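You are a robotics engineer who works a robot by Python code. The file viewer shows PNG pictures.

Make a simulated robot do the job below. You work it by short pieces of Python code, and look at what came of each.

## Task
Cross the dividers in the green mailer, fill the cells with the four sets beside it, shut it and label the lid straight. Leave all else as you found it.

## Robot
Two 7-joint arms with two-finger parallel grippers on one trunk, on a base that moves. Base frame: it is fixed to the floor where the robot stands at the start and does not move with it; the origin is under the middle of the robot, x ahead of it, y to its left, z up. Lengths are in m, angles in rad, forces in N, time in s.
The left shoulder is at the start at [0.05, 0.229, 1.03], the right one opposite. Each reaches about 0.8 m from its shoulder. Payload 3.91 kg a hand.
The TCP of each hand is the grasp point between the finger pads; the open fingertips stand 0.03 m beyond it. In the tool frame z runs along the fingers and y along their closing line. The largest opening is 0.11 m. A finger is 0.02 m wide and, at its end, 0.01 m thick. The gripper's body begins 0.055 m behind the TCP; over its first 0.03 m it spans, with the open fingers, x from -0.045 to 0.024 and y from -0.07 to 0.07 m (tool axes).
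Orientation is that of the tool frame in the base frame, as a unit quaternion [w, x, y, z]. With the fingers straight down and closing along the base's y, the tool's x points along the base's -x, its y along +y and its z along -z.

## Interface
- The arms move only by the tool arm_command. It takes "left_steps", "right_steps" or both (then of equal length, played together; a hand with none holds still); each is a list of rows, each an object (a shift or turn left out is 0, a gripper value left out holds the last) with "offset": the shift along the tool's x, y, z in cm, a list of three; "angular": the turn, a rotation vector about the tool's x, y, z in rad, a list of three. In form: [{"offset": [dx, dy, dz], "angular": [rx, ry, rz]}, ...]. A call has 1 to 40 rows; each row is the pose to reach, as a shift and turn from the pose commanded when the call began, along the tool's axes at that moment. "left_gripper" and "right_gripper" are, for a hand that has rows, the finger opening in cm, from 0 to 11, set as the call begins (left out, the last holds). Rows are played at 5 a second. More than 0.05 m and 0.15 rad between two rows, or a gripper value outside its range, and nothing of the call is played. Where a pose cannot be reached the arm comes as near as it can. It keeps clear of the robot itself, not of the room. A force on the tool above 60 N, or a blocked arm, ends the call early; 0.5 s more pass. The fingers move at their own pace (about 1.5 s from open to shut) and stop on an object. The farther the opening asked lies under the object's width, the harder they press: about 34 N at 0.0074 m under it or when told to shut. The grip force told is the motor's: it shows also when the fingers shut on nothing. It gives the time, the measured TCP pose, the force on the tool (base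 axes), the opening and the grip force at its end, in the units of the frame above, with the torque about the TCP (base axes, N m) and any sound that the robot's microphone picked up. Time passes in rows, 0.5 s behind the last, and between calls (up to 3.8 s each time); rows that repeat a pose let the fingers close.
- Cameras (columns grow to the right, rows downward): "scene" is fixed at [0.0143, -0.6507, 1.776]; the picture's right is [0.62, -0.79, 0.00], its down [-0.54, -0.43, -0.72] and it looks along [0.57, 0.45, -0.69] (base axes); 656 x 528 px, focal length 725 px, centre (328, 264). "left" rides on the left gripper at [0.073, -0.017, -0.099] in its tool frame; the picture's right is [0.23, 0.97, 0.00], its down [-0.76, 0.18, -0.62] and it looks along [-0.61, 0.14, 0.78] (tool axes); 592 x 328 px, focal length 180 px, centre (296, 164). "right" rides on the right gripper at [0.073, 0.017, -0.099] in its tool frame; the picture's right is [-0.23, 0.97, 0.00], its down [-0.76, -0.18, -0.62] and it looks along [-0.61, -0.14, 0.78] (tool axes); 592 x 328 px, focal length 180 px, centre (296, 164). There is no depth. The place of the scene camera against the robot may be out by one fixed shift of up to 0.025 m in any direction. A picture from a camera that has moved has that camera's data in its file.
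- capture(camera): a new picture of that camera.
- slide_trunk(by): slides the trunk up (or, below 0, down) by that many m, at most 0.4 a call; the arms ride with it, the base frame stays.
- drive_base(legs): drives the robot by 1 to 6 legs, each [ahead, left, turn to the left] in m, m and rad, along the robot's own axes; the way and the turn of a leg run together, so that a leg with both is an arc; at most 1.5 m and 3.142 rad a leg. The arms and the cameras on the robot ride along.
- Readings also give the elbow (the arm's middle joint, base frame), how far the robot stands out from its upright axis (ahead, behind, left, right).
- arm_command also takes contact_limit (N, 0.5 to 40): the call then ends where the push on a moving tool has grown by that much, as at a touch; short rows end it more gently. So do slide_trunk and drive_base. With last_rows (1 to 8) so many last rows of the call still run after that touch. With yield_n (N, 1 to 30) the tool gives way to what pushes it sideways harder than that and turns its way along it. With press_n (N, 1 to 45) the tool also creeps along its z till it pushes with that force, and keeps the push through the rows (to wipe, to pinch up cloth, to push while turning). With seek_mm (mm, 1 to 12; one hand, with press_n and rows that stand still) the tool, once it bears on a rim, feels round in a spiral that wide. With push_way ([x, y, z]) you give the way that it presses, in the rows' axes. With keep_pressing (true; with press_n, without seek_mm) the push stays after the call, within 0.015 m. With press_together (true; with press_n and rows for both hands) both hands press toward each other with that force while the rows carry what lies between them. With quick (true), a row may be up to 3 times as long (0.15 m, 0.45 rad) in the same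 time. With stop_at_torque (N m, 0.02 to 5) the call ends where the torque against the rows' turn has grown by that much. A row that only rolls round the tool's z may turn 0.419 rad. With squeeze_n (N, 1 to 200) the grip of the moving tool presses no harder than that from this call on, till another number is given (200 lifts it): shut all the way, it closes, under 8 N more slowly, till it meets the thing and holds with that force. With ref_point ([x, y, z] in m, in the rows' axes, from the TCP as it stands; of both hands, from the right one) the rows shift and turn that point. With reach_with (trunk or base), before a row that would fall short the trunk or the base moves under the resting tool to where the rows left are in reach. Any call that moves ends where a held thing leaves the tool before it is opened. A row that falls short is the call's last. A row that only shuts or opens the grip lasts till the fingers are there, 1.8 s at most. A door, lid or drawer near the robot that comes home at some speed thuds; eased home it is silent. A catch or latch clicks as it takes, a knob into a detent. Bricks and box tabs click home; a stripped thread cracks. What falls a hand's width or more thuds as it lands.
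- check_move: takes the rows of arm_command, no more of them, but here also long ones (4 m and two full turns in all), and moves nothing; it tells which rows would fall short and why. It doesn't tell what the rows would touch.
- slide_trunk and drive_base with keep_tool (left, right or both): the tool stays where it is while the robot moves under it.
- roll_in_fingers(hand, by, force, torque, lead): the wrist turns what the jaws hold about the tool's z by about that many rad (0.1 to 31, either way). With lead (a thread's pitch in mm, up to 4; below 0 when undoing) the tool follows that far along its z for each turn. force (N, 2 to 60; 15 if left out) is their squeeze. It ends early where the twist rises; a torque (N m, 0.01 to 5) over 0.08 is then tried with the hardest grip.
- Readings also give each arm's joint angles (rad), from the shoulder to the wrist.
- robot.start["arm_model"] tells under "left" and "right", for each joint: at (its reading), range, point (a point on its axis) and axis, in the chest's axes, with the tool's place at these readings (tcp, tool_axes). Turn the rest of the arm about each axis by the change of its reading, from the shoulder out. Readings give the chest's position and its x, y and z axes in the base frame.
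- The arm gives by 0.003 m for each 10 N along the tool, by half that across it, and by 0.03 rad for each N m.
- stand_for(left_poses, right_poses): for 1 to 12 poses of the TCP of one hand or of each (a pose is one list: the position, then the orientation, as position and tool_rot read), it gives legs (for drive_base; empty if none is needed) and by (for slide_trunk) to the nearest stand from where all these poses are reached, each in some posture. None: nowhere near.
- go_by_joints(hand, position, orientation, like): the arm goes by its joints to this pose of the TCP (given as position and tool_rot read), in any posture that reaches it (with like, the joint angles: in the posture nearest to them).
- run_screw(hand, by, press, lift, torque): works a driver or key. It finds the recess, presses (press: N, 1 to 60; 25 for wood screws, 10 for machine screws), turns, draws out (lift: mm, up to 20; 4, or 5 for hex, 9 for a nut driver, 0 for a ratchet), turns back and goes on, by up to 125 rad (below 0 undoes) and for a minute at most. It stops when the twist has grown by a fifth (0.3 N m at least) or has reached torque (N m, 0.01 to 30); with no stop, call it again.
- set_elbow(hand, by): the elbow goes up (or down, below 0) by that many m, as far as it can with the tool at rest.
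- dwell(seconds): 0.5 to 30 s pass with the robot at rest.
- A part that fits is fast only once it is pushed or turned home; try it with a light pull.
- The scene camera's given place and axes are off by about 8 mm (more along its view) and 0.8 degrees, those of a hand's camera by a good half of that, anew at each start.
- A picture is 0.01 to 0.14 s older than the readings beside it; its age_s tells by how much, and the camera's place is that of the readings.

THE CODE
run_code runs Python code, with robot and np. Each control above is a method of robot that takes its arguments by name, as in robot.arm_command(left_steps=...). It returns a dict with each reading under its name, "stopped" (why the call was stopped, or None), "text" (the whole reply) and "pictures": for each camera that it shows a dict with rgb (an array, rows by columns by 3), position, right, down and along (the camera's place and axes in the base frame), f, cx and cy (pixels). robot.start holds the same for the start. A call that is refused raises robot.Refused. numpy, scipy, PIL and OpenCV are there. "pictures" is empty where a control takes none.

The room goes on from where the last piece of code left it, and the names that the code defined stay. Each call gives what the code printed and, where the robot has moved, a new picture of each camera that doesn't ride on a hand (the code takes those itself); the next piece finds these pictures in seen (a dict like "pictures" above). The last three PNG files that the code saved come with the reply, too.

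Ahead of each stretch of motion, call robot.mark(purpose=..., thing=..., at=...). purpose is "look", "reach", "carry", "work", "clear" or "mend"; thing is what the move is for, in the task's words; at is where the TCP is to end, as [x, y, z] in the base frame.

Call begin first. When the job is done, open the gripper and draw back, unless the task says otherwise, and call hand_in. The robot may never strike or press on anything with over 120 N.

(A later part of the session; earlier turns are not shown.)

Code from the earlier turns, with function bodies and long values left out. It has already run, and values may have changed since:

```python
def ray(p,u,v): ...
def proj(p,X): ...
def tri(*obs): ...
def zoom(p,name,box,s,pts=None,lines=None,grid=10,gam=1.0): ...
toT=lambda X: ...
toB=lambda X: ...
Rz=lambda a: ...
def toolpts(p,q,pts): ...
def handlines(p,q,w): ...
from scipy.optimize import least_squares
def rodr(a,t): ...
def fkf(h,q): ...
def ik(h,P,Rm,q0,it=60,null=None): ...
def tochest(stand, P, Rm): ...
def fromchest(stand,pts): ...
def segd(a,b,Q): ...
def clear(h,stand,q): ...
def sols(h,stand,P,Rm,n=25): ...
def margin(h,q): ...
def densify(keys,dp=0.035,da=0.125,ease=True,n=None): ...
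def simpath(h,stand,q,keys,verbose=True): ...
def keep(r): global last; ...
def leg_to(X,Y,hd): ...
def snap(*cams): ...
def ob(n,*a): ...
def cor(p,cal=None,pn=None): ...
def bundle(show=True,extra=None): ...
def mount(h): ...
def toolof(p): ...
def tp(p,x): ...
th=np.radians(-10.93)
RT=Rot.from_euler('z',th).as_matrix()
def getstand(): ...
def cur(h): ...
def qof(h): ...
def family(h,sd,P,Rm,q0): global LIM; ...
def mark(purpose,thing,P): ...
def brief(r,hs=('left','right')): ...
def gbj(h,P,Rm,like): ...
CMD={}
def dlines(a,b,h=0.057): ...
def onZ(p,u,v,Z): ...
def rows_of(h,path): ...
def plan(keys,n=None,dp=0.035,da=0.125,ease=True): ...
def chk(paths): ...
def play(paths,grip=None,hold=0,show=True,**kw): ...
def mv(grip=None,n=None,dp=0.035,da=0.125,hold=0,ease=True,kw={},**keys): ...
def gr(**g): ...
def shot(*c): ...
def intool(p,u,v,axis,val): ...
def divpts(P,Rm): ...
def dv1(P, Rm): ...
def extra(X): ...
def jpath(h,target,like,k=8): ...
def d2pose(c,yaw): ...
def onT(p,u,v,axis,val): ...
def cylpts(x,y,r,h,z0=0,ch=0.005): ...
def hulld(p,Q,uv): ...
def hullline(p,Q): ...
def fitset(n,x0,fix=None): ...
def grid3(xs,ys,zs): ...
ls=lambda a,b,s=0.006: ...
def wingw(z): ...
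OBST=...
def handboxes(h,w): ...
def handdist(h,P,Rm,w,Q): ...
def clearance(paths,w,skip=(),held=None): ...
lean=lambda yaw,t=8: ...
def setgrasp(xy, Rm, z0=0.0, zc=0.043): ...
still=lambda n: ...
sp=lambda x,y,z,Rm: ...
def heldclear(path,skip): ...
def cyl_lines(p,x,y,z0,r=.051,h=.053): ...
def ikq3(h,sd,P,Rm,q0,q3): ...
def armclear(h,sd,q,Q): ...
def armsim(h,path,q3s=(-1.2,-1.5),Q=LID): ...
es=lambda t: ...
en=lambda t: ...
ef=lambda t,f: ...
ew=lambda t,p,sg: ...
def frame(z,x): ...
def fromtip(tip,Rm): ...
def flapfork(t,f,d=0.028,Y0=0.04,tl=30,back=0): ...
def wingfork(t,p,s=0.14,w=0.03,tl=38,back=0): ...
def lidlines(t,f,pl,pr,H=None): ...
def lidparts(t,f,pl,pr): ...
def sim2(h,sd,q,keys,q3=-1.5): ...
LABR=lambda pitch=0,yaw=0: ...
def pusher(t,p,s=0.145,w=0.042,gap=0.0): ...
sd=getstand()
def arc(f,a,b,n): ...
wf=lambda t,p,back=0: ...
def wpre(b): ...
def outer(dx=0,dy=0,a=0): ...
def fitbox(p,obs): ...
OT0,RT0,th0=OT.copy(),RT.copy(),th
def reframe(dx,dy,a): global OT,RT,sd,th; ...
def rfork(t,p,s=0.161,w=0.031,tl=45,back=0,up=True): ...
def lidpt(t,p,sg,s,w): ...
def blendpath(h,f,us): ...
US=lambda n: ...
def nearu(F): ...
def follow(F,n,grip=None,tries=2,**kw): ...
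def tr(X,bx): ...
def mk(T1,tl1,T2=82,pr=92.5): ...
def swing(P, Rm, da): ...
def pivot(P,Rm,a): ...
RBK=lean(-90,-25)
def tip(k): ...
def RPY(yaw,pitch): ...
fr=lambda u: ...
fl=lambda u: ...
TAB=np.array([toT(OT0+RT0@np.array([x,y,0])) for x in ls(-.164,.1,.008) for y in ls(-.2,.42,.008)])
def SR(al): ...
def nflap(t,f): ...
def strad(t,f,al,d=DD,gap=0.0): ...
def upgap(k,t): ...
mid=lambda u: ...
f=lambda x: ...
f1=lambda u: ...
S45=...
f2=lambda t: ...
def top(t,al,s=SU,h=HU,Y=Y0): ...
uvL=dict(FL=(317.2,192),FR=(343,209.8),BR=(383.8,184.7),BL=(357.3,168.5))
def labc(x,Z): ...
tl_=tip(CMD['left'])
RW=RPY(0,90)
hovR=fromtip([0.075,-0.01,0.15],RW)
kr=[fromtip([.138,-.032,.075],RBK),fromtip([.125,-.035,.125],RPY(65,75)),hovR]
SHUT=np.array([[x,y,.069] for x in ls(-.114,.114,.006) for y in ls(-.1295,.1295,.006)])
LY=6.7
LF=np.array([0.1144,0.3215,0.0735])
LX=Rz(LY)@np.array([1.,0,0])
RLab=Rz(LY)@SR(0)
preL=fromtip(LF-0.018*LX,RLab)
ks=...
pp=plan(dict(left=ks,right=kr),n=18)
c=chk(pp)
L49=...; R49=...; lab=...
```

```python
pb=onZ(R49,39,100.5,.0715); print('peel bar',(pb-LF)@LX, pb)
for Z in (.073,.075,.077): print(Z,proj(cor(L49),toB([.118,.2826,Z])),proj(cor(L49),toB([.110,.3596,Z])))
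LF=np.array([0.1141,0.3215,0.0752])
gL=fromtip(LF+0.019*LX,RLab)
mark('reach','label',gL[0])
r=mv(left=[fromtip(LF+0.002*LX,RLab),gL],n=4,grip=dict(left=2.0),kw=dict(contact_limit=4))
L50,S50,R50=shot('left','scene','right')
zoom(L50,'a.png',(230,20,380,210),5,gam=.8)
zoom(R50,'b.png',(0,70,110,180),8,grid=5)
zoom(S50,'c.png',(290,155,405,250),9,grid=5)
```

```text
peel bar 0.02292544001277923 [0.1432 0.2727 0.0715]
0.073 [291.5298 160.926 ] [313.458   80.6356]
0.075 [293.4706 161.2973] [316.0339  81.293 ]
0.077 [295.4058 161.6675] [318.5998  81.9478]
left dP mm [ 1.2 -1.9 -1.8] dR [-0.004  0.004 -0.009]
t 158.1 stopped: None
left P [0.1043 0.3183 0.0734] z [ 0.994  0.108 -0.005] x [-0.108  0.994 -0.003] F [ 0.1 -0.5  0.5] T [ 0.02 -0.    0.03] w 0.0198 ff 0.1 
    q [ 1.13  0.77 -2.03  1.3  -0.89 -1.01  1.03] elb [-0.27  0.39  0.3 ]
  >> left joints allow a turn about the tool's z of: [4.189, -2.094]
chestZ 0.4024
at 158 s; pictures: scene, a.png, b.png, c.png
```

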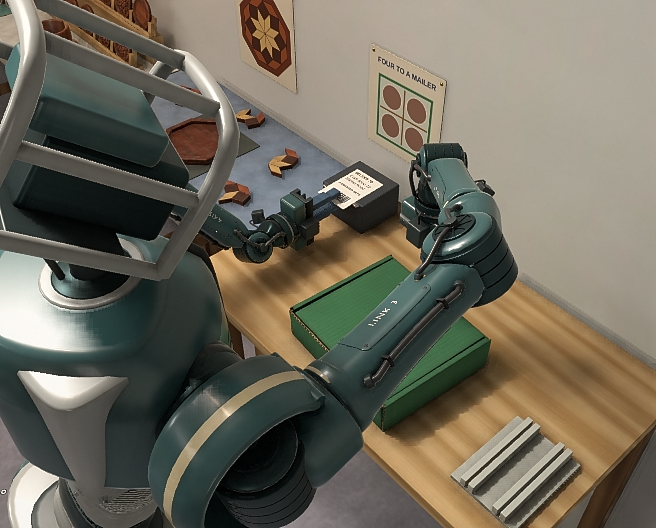

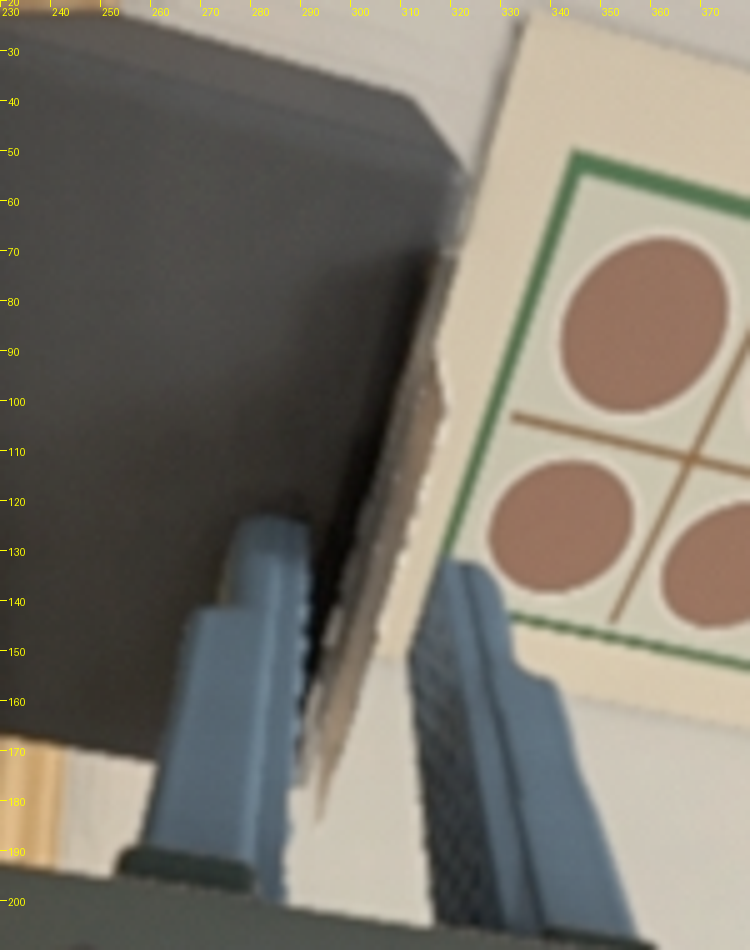

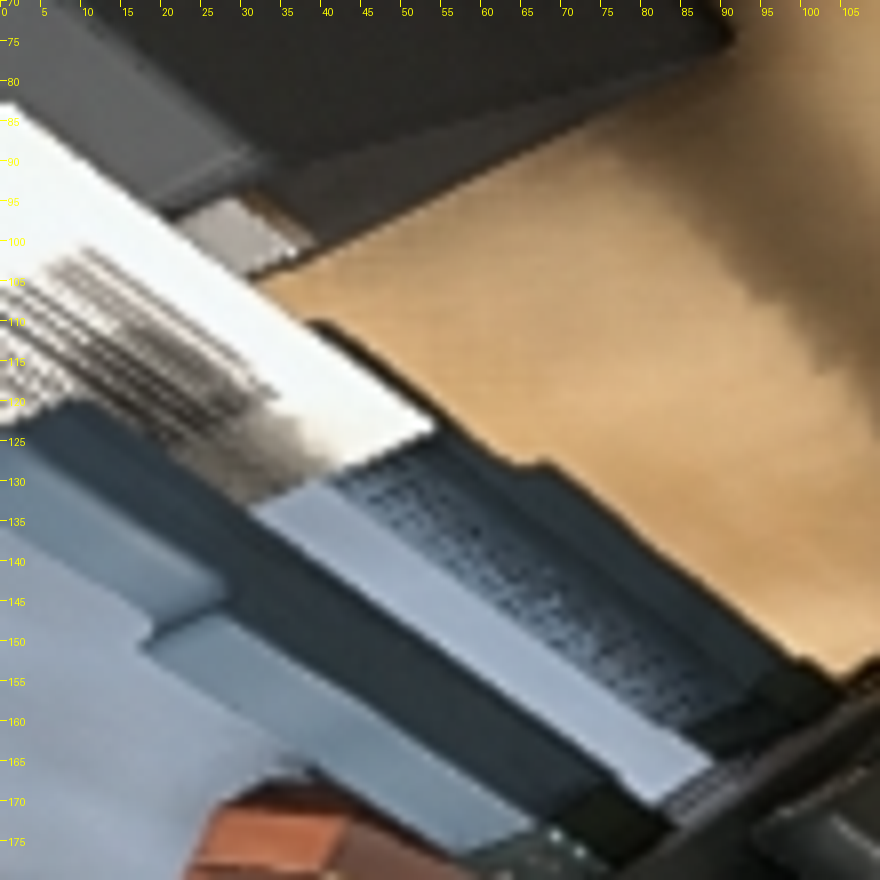

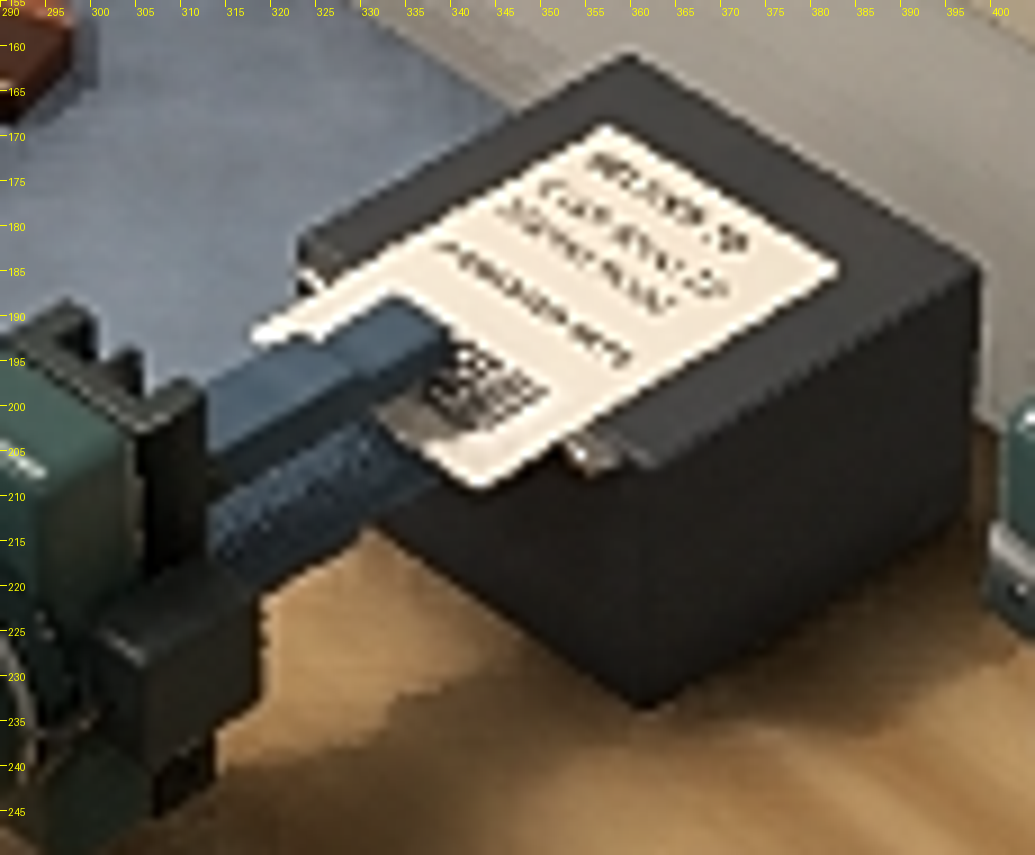

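```python
P,Rm=cur('left')
for n,uv,xt in (('FL',(319.3,101),.0388+.001),('FR',(293,186),-.0388+.001)):
    o,d=ray(cor(L50),*uv); o=(toT(o)-P)@Rm; d=(RT.T@d)@Rm; q=o+d*(xt-o[0])/d[0]; print(n,q.round(4))
for n,uv,xt in (('low pad corner',(291.8,124.5),.01),('up pad corner',(319,132),.01)):
    o,d=ray(cor(L50),*uv); o=(toT(o)-P)@Rm; d=(RT.T@d)@Rm; q=o+d*(xt-o[0])/d[0]; print(n,q.round(4))
```

```text
FL [0.0398 0.0009 0.0056]
FR [-0.0378  0.0023  0.013 ]
low pad corner [ 0.01   -0.0093  0.0303]
up pad corner [0.01   0.0121 0.0274]
at 158 s; pictures: none, as the robot has not moved
```

```python
r=gr(left=0)
P0,R0_=CMD['left']
k=(P0-0.022*LX+[0,0,.016],R0_)
mark('carry','label',k[0])
r=mv(left=[(P0-0.004*LX+[0,0,.0035],R0_),k],n=5,kw=dict(contact_limit=8))
L51,S51,R51=shot('left','scene','right')
zoom(L51,'a.png',(200,0,400,210),4,gam=.8)
zoom(R51,'b.png',(0,50,130,180),7,grid=5)
zoom(S51,'c.png',(280,145,405,250),8,grid=5)
```

```text
left dP mm [ 2.7 -0.9  0.6] dR [-0.001  0.001 -0.007]
t 158.9 stopped: None
left P [0.1058 0.3193 0.0758] z [ 0.994  0.11  -0.001] x [-0.11   0.994 -0.001] F [-0.4  0.4  2.1] T [ 0.05 -0.12 -0.13] w 0.0 ff 34.2 
    q [ 1.13  0.77 -2.03  1.3  -0.89 -1.01  1.03] elb [-0.27  0.39  0.3 ]
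  >> left_mean force: [-0.61, 0.44, 1.61]
  >> right_mean force: [-0.02, -0.12, -0.16]
  >> left joints allow a turn about the tool's z of: [4.189, -2.094]
chestZ 0.4025
left dP mm [ 1.2 -1.  -2.1] dR [-0.001  0.006 -0.007]
t 160.6 stopped: None
left P [0.0825 0.3167 0.0891] z [ 0.994  0.109 -0.006] x [-0.109  0.994 -0.   ] F [ 0.3  0.6 -0.2] T [ 0.04  0.01 -0.03] w 0.0 ff 34.8 
    q [ 1.15  0.86 -2.03  1.45 -0.88 -1.04  0.96] elb [-0.28  0.41  0.31]
  >> left joints allow a turn about the tool's z of: [4.189, -2.269]
chestZ 0.4024
at 161 s; pictures: scene, a.png, b.png, c.png
```

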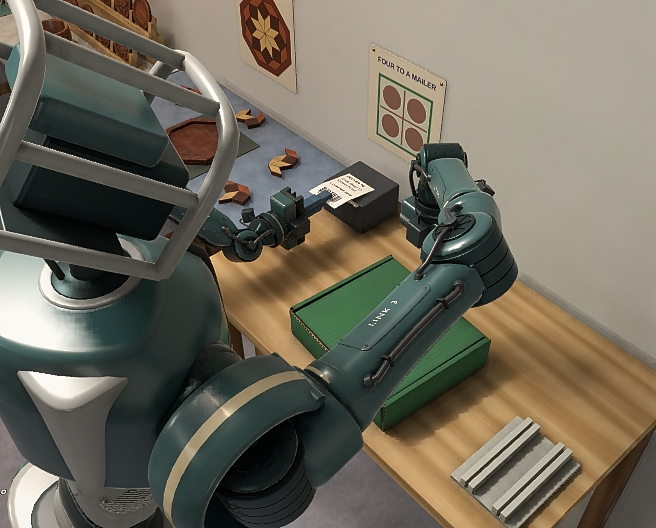

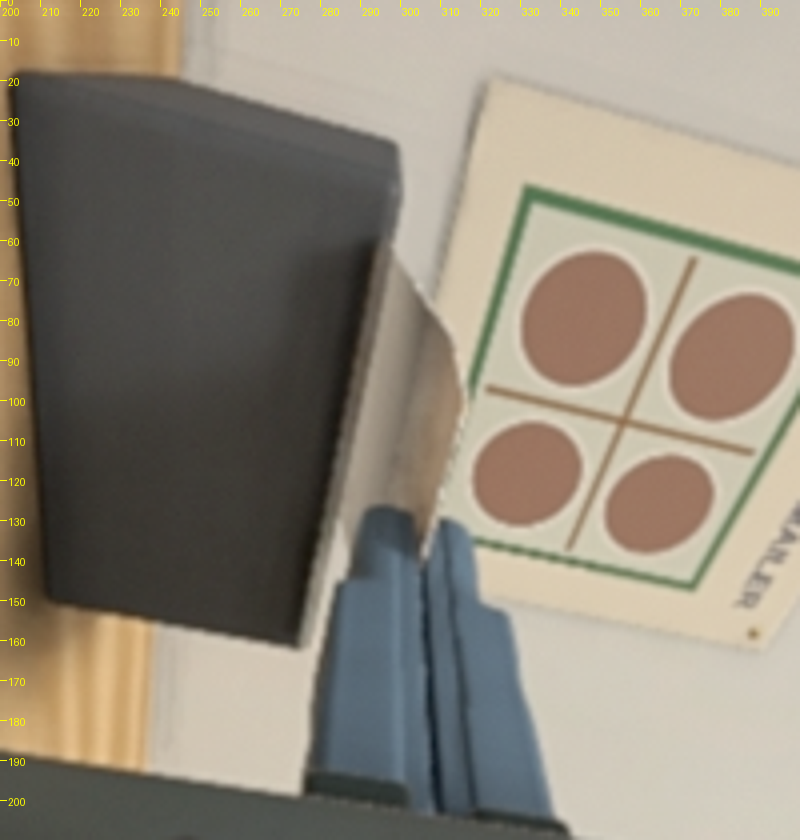

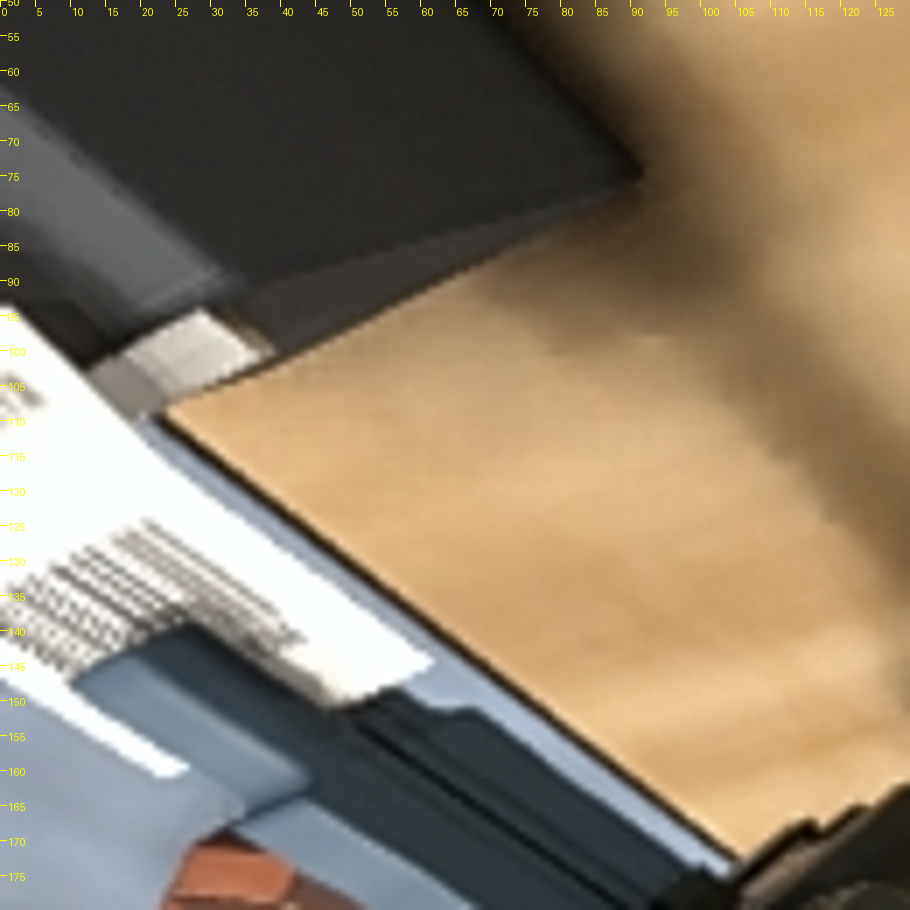

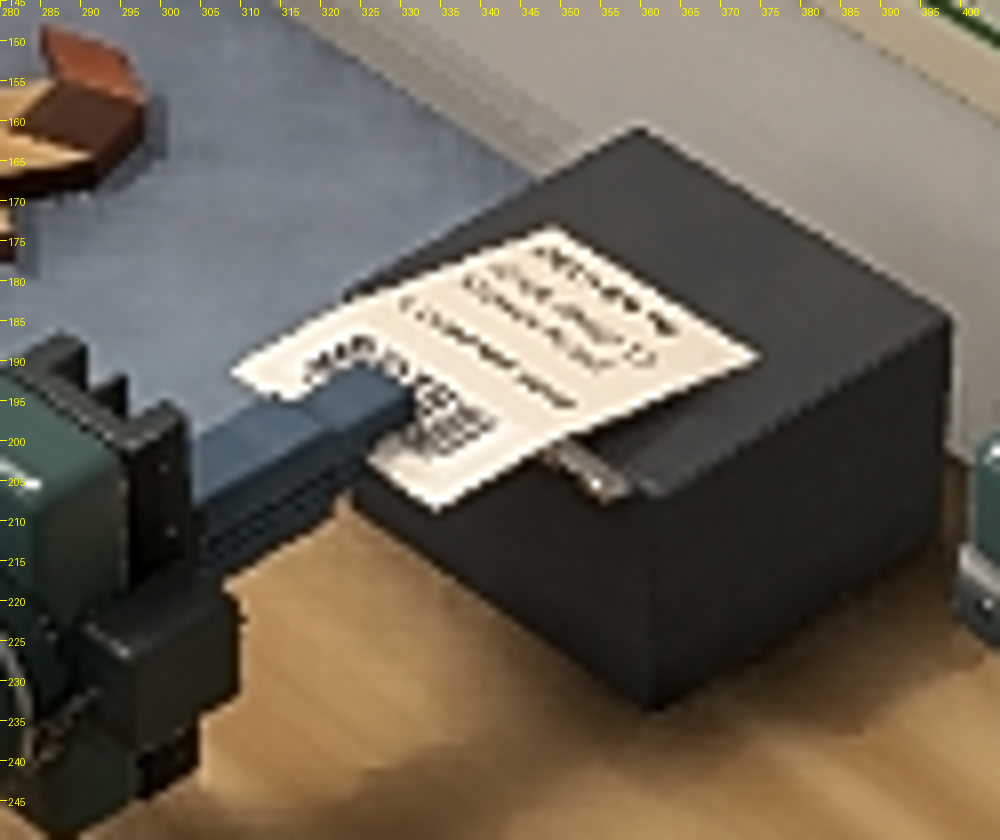

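```python
t0=tip(CMD['left'])
ks=[fromtip(t0-0.02*LX+[0,0,.03],RLab),fromtip([0.035,0.28,0.155],Rz(5)@SR(0)),fromtip([-0.015,0.195,0.16],Rz(3)@SR(0))]
pp=plan(dict(left=ks),dp=.028)
nxt=densify([ks[-1],fromtip([-.04,.08,.15],Rz(1)@SR(0)),fromtip([-.04,0,.125],SR(0)),fromtip([-.04,0,.088],SR(5))])
c=chk(dict(left=pp['left']+nxt))
if 'every row' in c['text']:
    mark('carry','label',ks[-1][0])
    r=play(pp)
    L52,S52,R52=shot('left','scene','right')
    zoom(L52,'a.png',(170,0,400,210),4,gam=.8)
    zoom(R52,'b.png',(0,50,330,280),3.5)
    zoom(S52,'c.png',(230,150,405,320),6)
```

```text
check 17 rows: every row is in reach
left dP mm [ 0.6 -1.9 -0.3] dR [-0.007  0.003 -0.001]
t 162.7 stopped: None
left P [-0.0443  0.1916  0.1597] z [ 0.999  0.051 -0.003] x [-0.051  0.999 -0.006] F [ 0.3 -0.7  0.1] T [0.03 0.01 0.03] w 0.0 ff 34.5 
    q [ 1.16  0.95 -2.08  2.14 -0.82 -1.43  0.52] elb [-0.3   0.43  0.32]
  >> left joints allow a turn about the tool's z of: [3.665, -2.618]
chestZ 0.4057
at 163 s; pictures: scene, a.png, b.png, c.png
```

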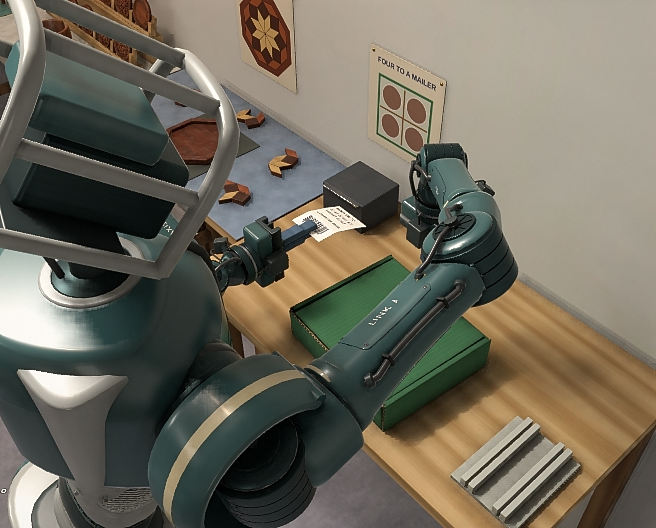

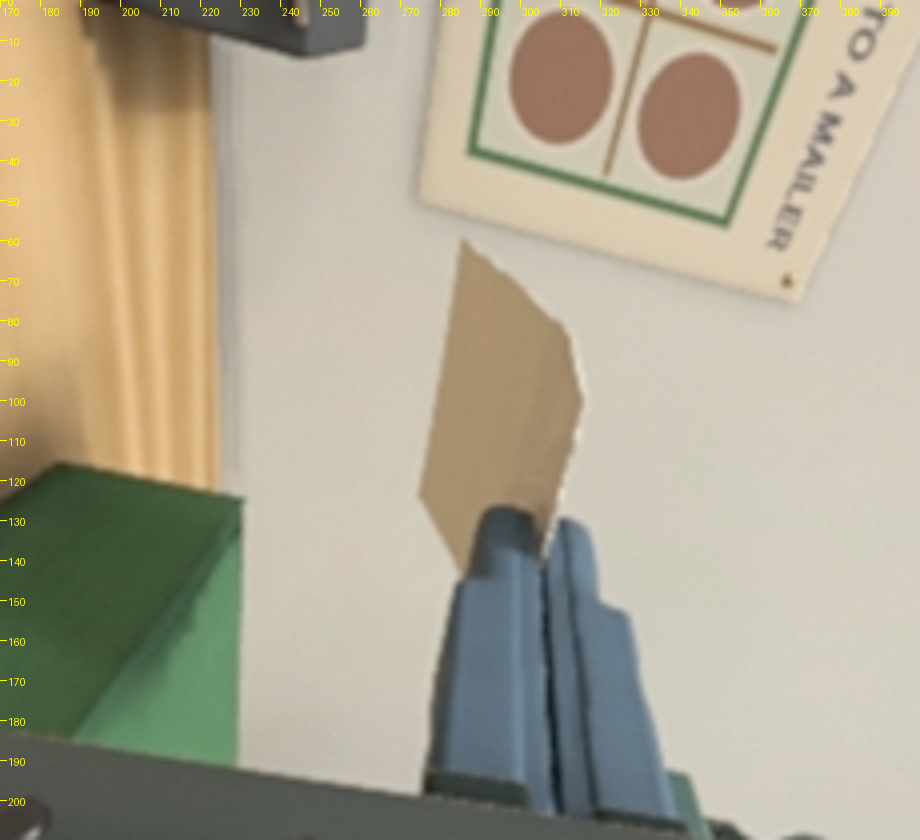

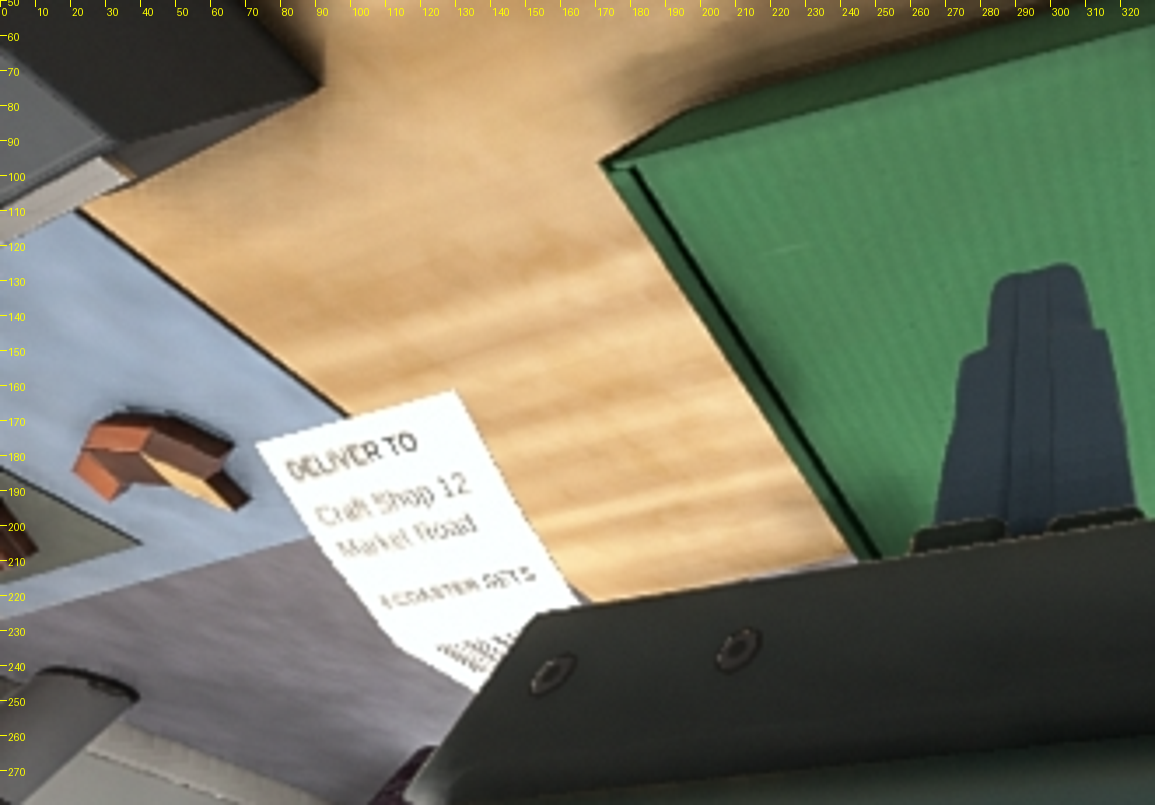

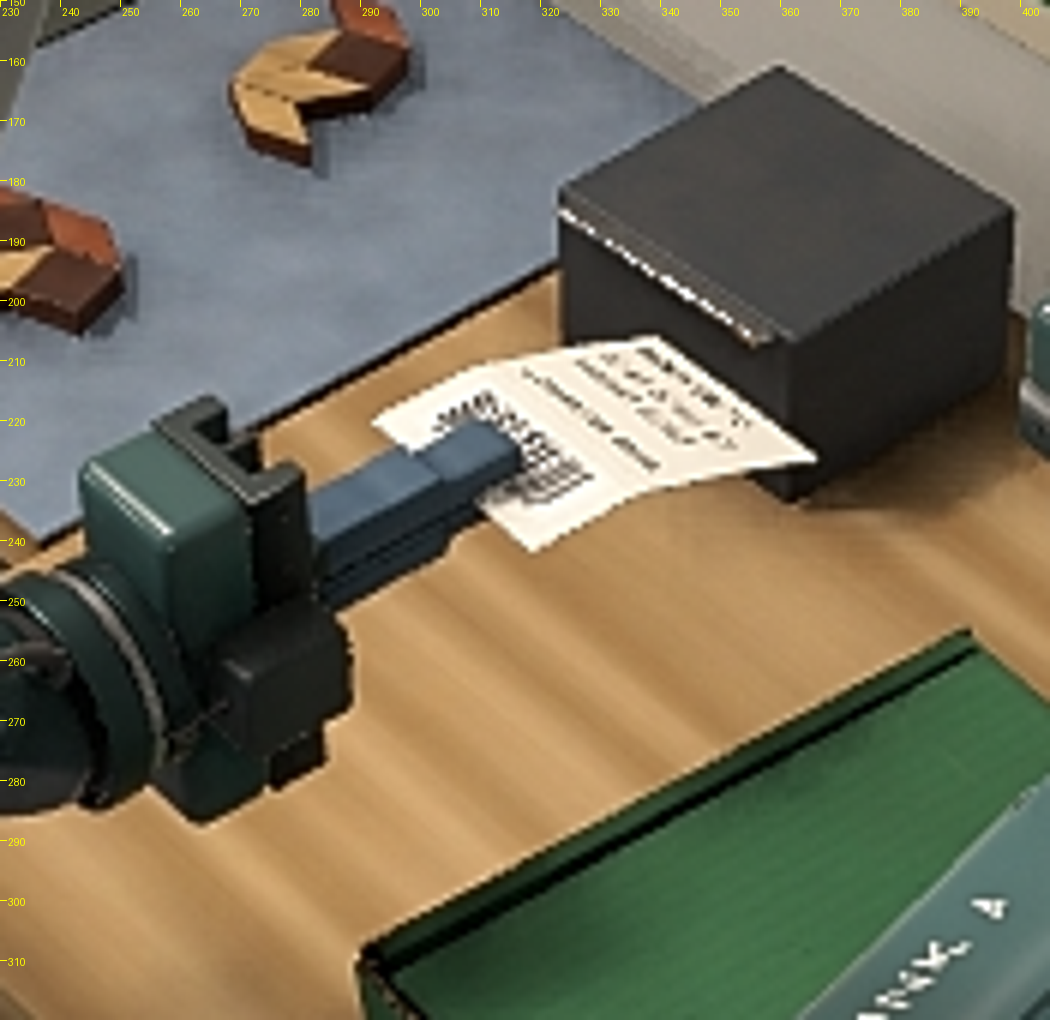

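```python
P,Rm=cur('left'); Q={}
for n,o in dict(BL=[(cor(S52),339,205.5),(cor(R52),73,176.3),(cor(L52),285.7,59.3)],BR=[(cor(S52),366.5,226.8),(cor(R52),130,161),(cor(L52),274.5,123.5)],FL=[(cor(S52),291.7,220.3),(cor(L52),316.2,100.5)],JL=[(cor(S52),307.5,211),(cor(R52),113,234.5),(cor(L52),312.5,82.5)]).items():
    X,e=tri(*o); Q[n]=toT(X); print(n,Q[n],e,'tool',((Q[n]-P)@Rm).round(4))
X,e=tri(*[(cor(S52),339,205.5),(cor(R52),73,176.3)]); X2,e=tri(*[(cor(S52),366.5,226.8),(cor(R52),130,161)]); ed=toT(X)-toT(X2); print(ed,np.degrees(np.arctan2(-ed[0],ed[1])))
ed=Q['BL']-Q['BR']; print(ed,np.degrees(np.arctan2(-ed[0],ed[1])))
ed=Q['BL']-Q['FL']; print(np.degrees(np.arctan2(ed[1],ed[0])), 'hand yaw',np.degrees(np.arctan2(Rm[1,2],Rm[0,2])))
FRp=onZ(S52,318.8,242,Q['FL'][2]); ed=Q['FL']-FRp; print(FRp,np.degrees(np.arctan2(-ed[0],ed[1])))
zoom(S52,'a.png',(280,240,520,445),5)
```

```text
BL [0.0744 0.2356 0.1345] [0.0015 0.0017 0.0011] tool [ 0.038  -0.0246  0.1209]
BR [0.0784 0.1593 0.1342] [0.0011 0.0009 0.0011] tool [-0.0383 -0.0253  0.121 ]
FL [-0.0367  0.2302  0.1595] [0.0003 0.0003] tool [0.0382 0.0001 0.0096]
JL [0.0014 0.2335 0.1592] [0.0011 0.0013 0.0011] tool [ 0.0395 -0.0001  0.0479]
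[-0.0038  0.0777 -0.0001] 2.82035050130626
[-0.0041  0.0762  0.0003] 3.0422543365345955
2.790396292560609 hand yaw 2.932626816868946
[-0.0322  0.1538  0.1595] 3.3416428017465507
at 163 s; pictures: a.png
```

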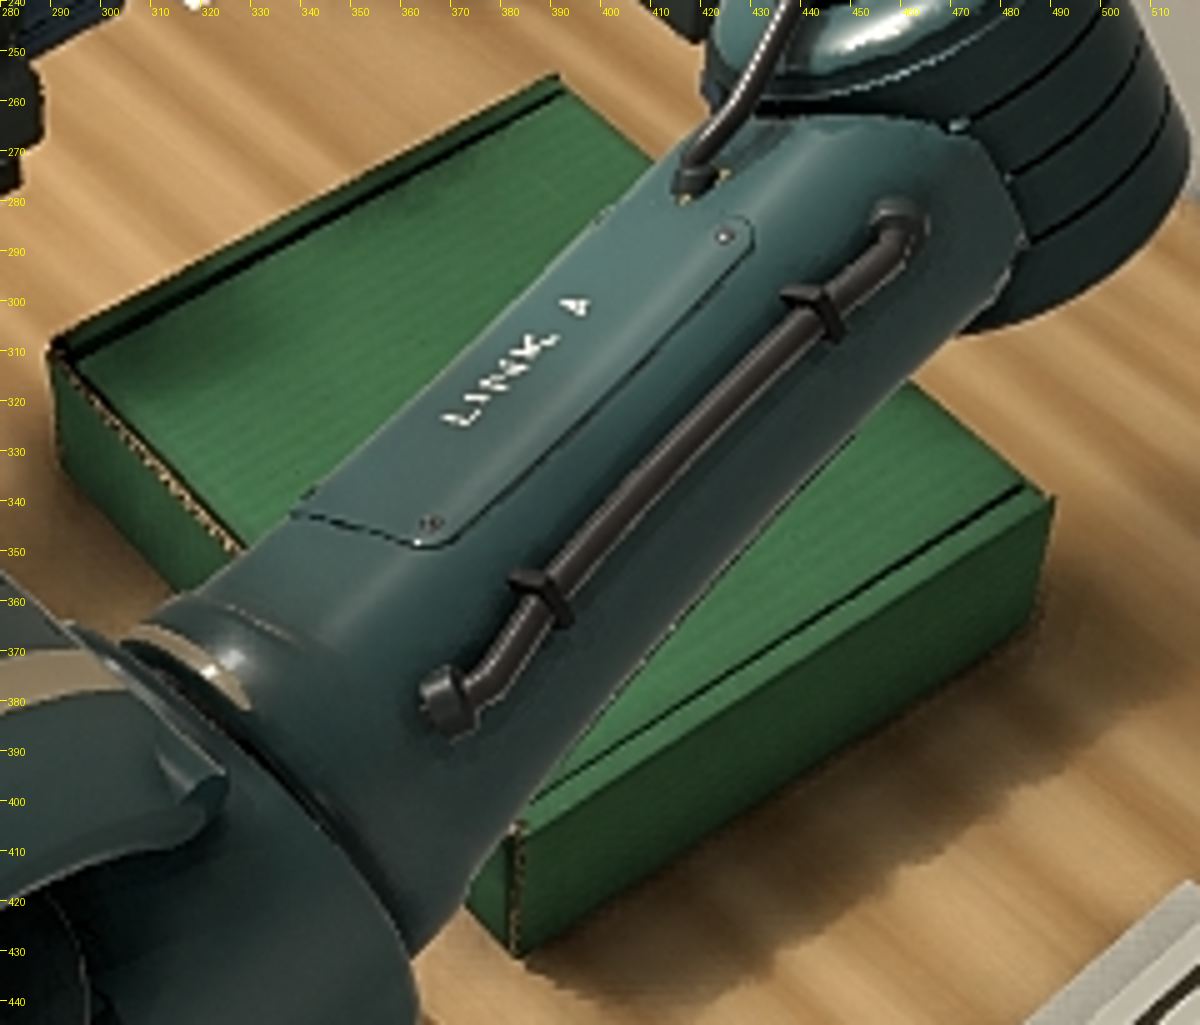

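```python
obs=[((-.114,.1295,.067),(289.4,308.6)),((-.114,.1295,0),(291.5,334.2)),((-.114,-.1295,.067),(384.2,406.8)),((-.114,-.1295,0),(383,432.3)),((.114,-.1295,.067),(491.2,340)),((.114,.1295,.067),(390.8,254.8))]
bx=fitbox(S52,obs)
for n,uv in dict(BL=(171,95.7),BR=(413.5,31)).items(): print(n,onZ(R52,*uv,.067))
reframe(*bx)
print('total shift of the box',toB([0,0,0])-OT0,np.degrees(th-th0))
hovL=fromtip([-.036,0,.109],SR(3))
ks=[fromtip([-.033,.10,.143],Rz(1)@SR(1)),fromtip([-.036,.02,.12],SR(2.5)),hovL]
hovR=fromtip([0.041,0,0.145],RW)
pp=plan(dict(left=ks,right=[hovR]),dp=.028); c=chk(pp)
if 'every row' in c['text']:
    mark('carry','label',hovL[0])
    r=play(pp)
    L53,S53,R53=shot('left','scene','right')
    zoom(L53,'a.png',(170,0,400,210),4,gam=.8)
    zoom(cor(R53),'b.png',(130,0,460,240),3.5,lines=outer()[:1]+lab([-.057,0,0,.1168,.0777],.068))
    zoom(S53,'c.png',(230,220,520,440),4)
```

```text
[-0.0007 -0.0003 -0.1183] [ 0.2 -0.4 -0.1 -0.6  0.4  0.9 -0.2  0.3 -0.3 -0.5 -0.1 -0.1]
BL [0.1145 0.1286 0.067 ]
BR [ 0.1153 -0.1271  0.067 ]
total shift of the box [-0.0048  0.0136  0.    ] -4.865173074003678
check 9 rows: every row is in reach
left dP mm [-0.1 -1.8 -0.2] dR [-0.003 -0.    -0.005]
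right dP mm [-1.8 -0.4  0.9] dR [-0.004  0.001  0.005]
t 164.9 stopped: None
left P [-0.0661 -0.0018  0.1104] z [ 0.999 -0.005 -0.052] x [ 0.005  1.    -0.003] F [-0.6  0.2 -0.3] T [0.   0.   0.01] w 0.0 ff 33.8 
    q [ 0.94  0.35 -1.98  1.91 -0.72 -1.7   0.3 ] elb [-0.22  0.28  0.22]
right P [ 0.0392 -0.0004  0.1759] z [-0.001 -0.004 -1.   ] x [ 1.     0.005 -0.001] F [0.9 0.1 0.5] T [0.02 0.01 0.01] w 0.0 ff 26.6 
    q [ 1.8   0.01 -2.1   1.15 -1.12  1.21  1.09] elb [-0.1  -0.24  0.46]
  >> left joints allow a turn about the tool's z of: [3.84, -3.142]
  >> right joints allow a turn about the tool's z of: [2.094, -4.014]
chestZ 0.4055
at 165 s; pictures: scene, a.png, b.png, c.png
```

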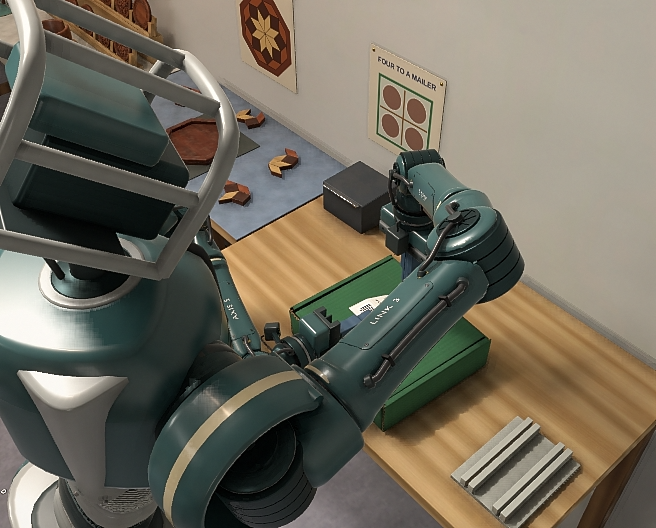

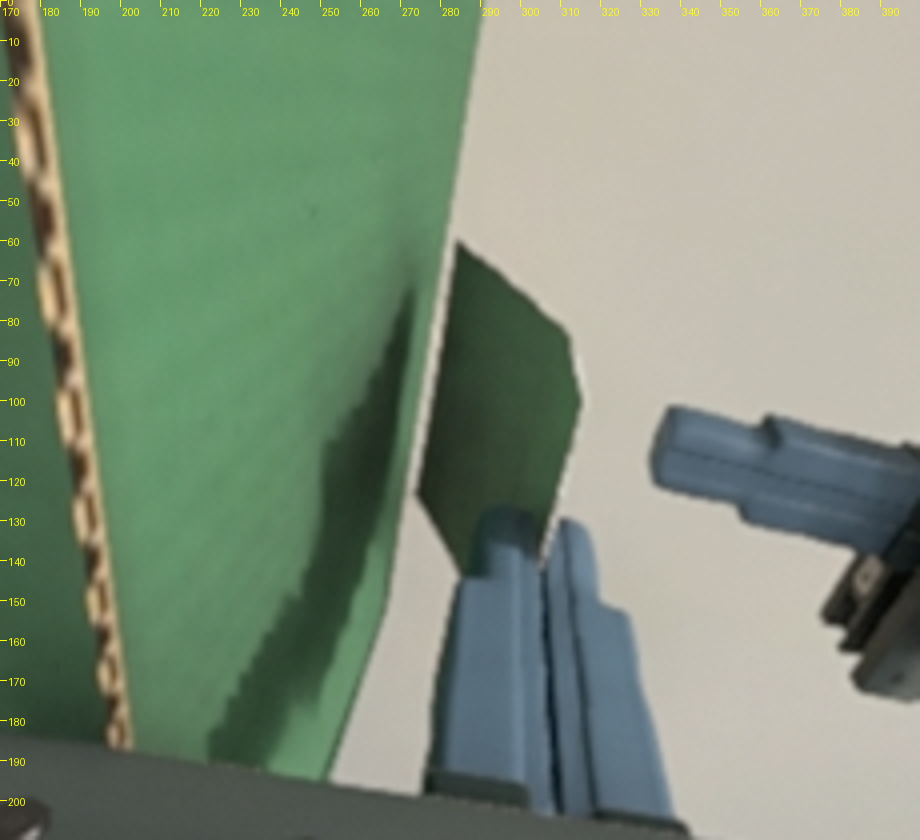

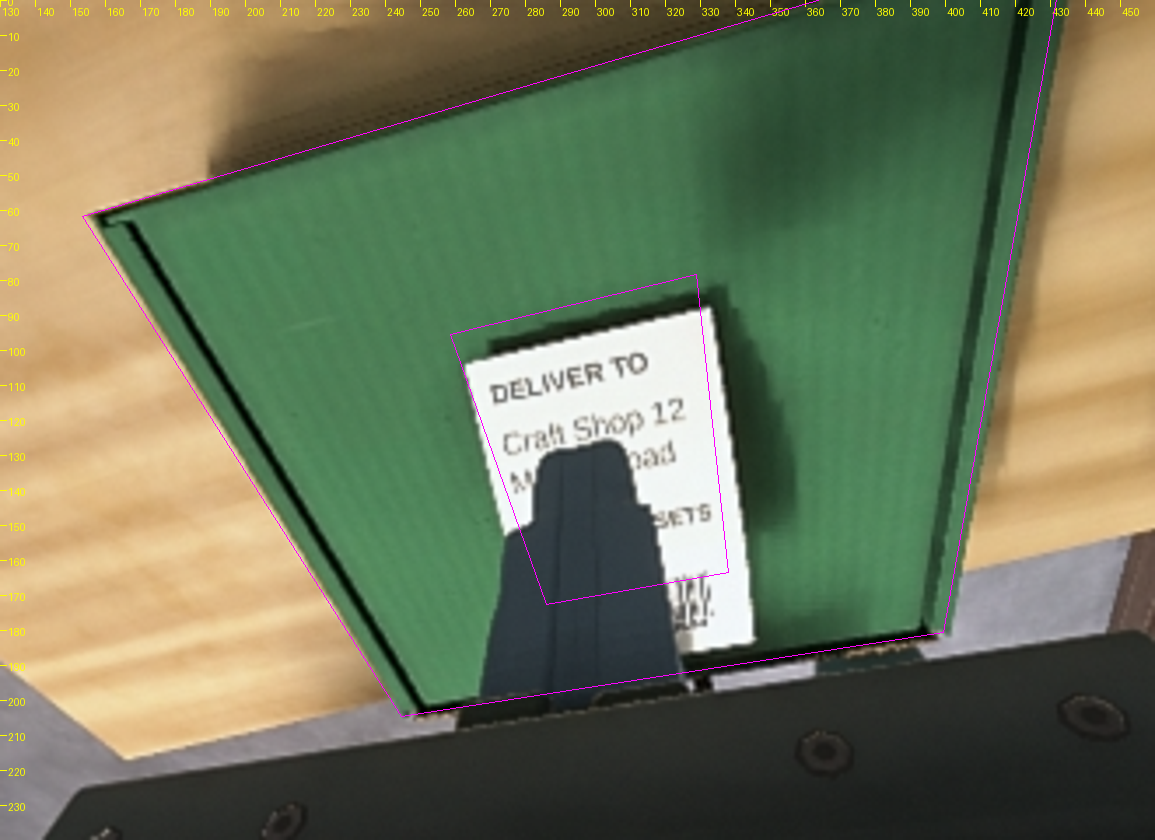

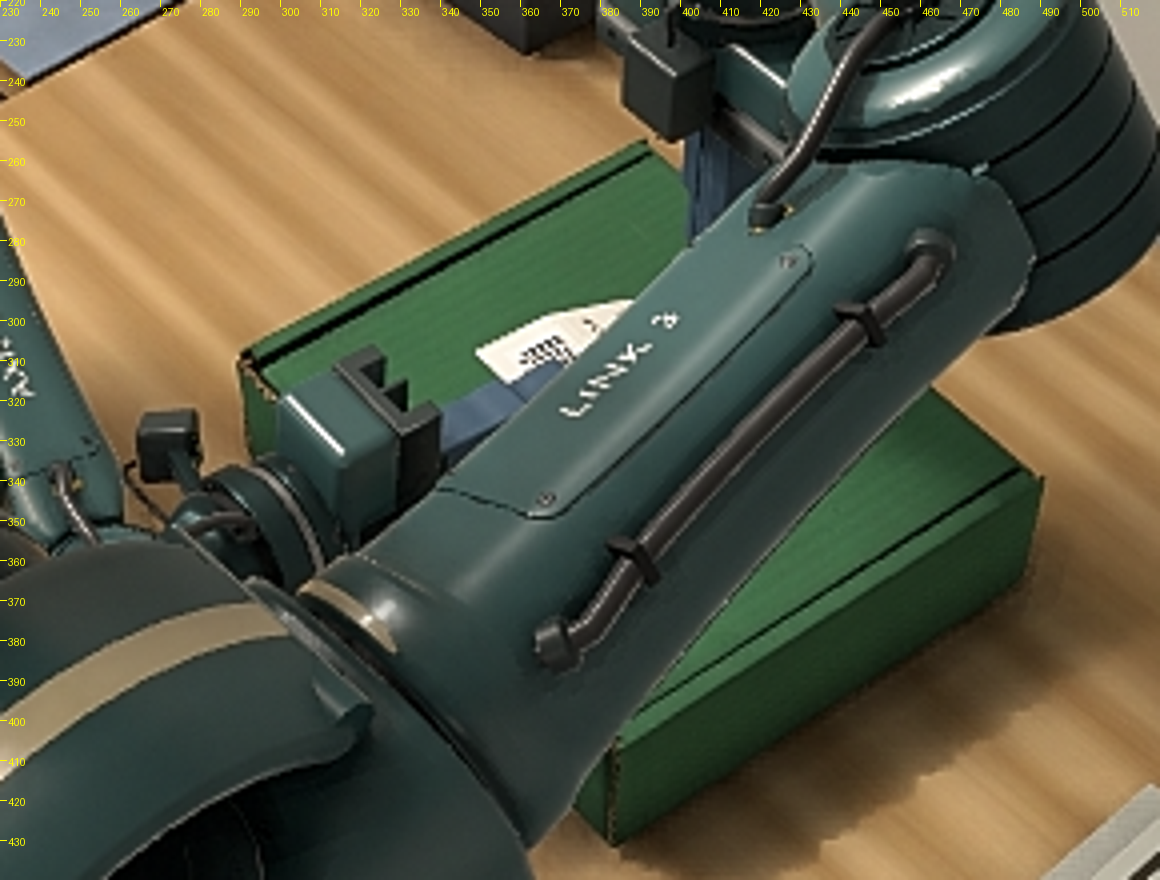

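```python
def edgefit(p,a,b,n=25,half=4,ch=None):
    "subpixel edge points between two pixels"
    from scipy.ndimage import map_coordinates
    g=np.asarray(p['rgb']).astype(float); g=g.mean(2) if ch is None else g[...,ch]
    a=np.array(a,float); b=np.array(b,float); t=(b-a)/np.linalg.norm(b-a); nn=np.array([-t[1],t[0]]); out=[]
    s=np.arange(-half,half+.01,.25)
    for u in np.linspace(.08,.92,n):
        c=a+(b-a)*u; pts=c+np.outer(s,nn); v=map_coordinates(g,[pts[:,1]-.5,pts[:,0]-.5],order=1); d=np.gradient(v)**2
        out.append(c+nn*(d@s)/d.sum())
    return np.array(out)
def eang(p,a,b,Z,**k):
    E=np.array([onZ(p,u,v,Z) for u,v in edgefit(p,a,b,**k)])[:,:2]; m=E.mean(0); d=np.linalg.svd(E-m)[2][0]
    return round((np.degrees(np.arctan2(d[1],d[0]))+45)%90-45,2),m.round(4)
print('label far',eang(R53,(262.2,104),(333,87.3),.079))
print('box rear',eang(R53,(160,59.5),(355,3),.068,half=3))
print('box left',eang(R53,(157,65),(243,200),.067,half=3))
print('box right',eang(R53,(433,5),(402,175),.067,half=3))
print(onZ(R53,262.2,104,.079),onZ(R53,333,87.3,.079),onZ(R53,346,183,.111))
```

```text
label far (np.float64(-0.16), array([ 0.0533, -0.0034]))
box rear (np.float64(-0.28), array([0.1126, 0.0217]))
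box left (np.float64(-0.12), array([0.0258, 0.1278]))
box right (np.float64(0.01), array([ 0.0189, -0.1324]))
[0.0534 0.0353 0.079 ] [ 0.0535 -0.0405  0.079 ] [-0.0536 -0.0408  0.111 ]
at 165 s; pictures: none, as the robot has not moved
```

```python
setL=fromtip([-.0372,0,.087],SR(3))
mark('carry','label',setL[0])
r=mv(left=[setL],right=[fromtip([.038,0,.083],RW)],n=6)
pr=fromtip([.038,0,.063],RW)
mark('work','label',fromtip([.038,0,.068],RW)[0])
r=mv(right=[pr],n=6,kw=dict(contact_limit=3))
P,Rm=cur('right'); print('right tip',P+.03*Rm[:,2])
L54,S54,R54=shot('left','scene','right')
zoom(L54,'a.png',(170,0,400,210),4,gam=.8)
zoom(cor(R54),'b.png',(130,0,500,240),3.2,lines=lab([-.057,0,0,.1168,.0777],.068))
```

```text
left dP mm [ 1.9 -1.1 -0.1] dR [-0.004  0.002 -0.007]
right dP mm [-0.3  2.3 -0.6] dR [-0.003  0.004  0.005]
t 166.6 stopped: None
left P [-0.0652 -0.0011  0.0885] z [ 0.999 -0.007 -0.054] x [ 0.007  1.    -0.004] F [-0.3 -0.5  0.3] T [-0.01 -0.    0.02] w 0.0 ff 34.0 
    q [ 0.91  0.33 -2.    1.84 -0.74 -1.68  0.36] elb [-0.23  0.28  0.21]
right P [0.0377 0.0023 0.1124] z [-0.004 -0.003 -1.   ] x [ 1.     0.005 -0.004] F [-0.1 -0.1 -0.7] T [-0.02 -0.02  0.02] w 0.0 ff 26.6 
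    q [ 1.68 -0.02 -2.15  1.11 -1.18  1.12  1.09] elb [-0.1  -0.23  0.43]
  >> left joints allow a turn about the tool's z of: [3.84, -2.967]
  >> right joints allow a turn about the tool's z of: [2.094, -4.014]
chestZ 0.4056
right resync
right dP mm [-0.1 -0.   6.3] dR [-0.003  0.004  0.005]
t 168.2 stopped: stopped in row 6 (right hand): the force on the tool changed by as much as was asked; the commanded pose now lies on the row's line, as far along as the tool got
right P [ 0.0379 -0.      0.0993] z [-0.004 -0.003 -1.   ] x [ 1.     0.005 -0.004] F [-0.9 -0.2  0. ] T [-0.03  0.02  0.02] w 0.0 ff 25.6 
    q [ 1.67 -0.03 -2.18  1.1  -1.16  1.09  1.09] elb [-0.1  -0.23  0.42]
  >> right joints allow a turn about the tool's z of: [2.094, -4.014]
  >> stopped in row 6 (right hand): the force on the tool changed by as much as was asked; the commanded pose now lies on the row's line, as far along as the tool got
chestZ 0.4026
right tip [ 0.0377 -0.0001  0.0693]
at 168 s; pictures: scene, a.png, b.png
```

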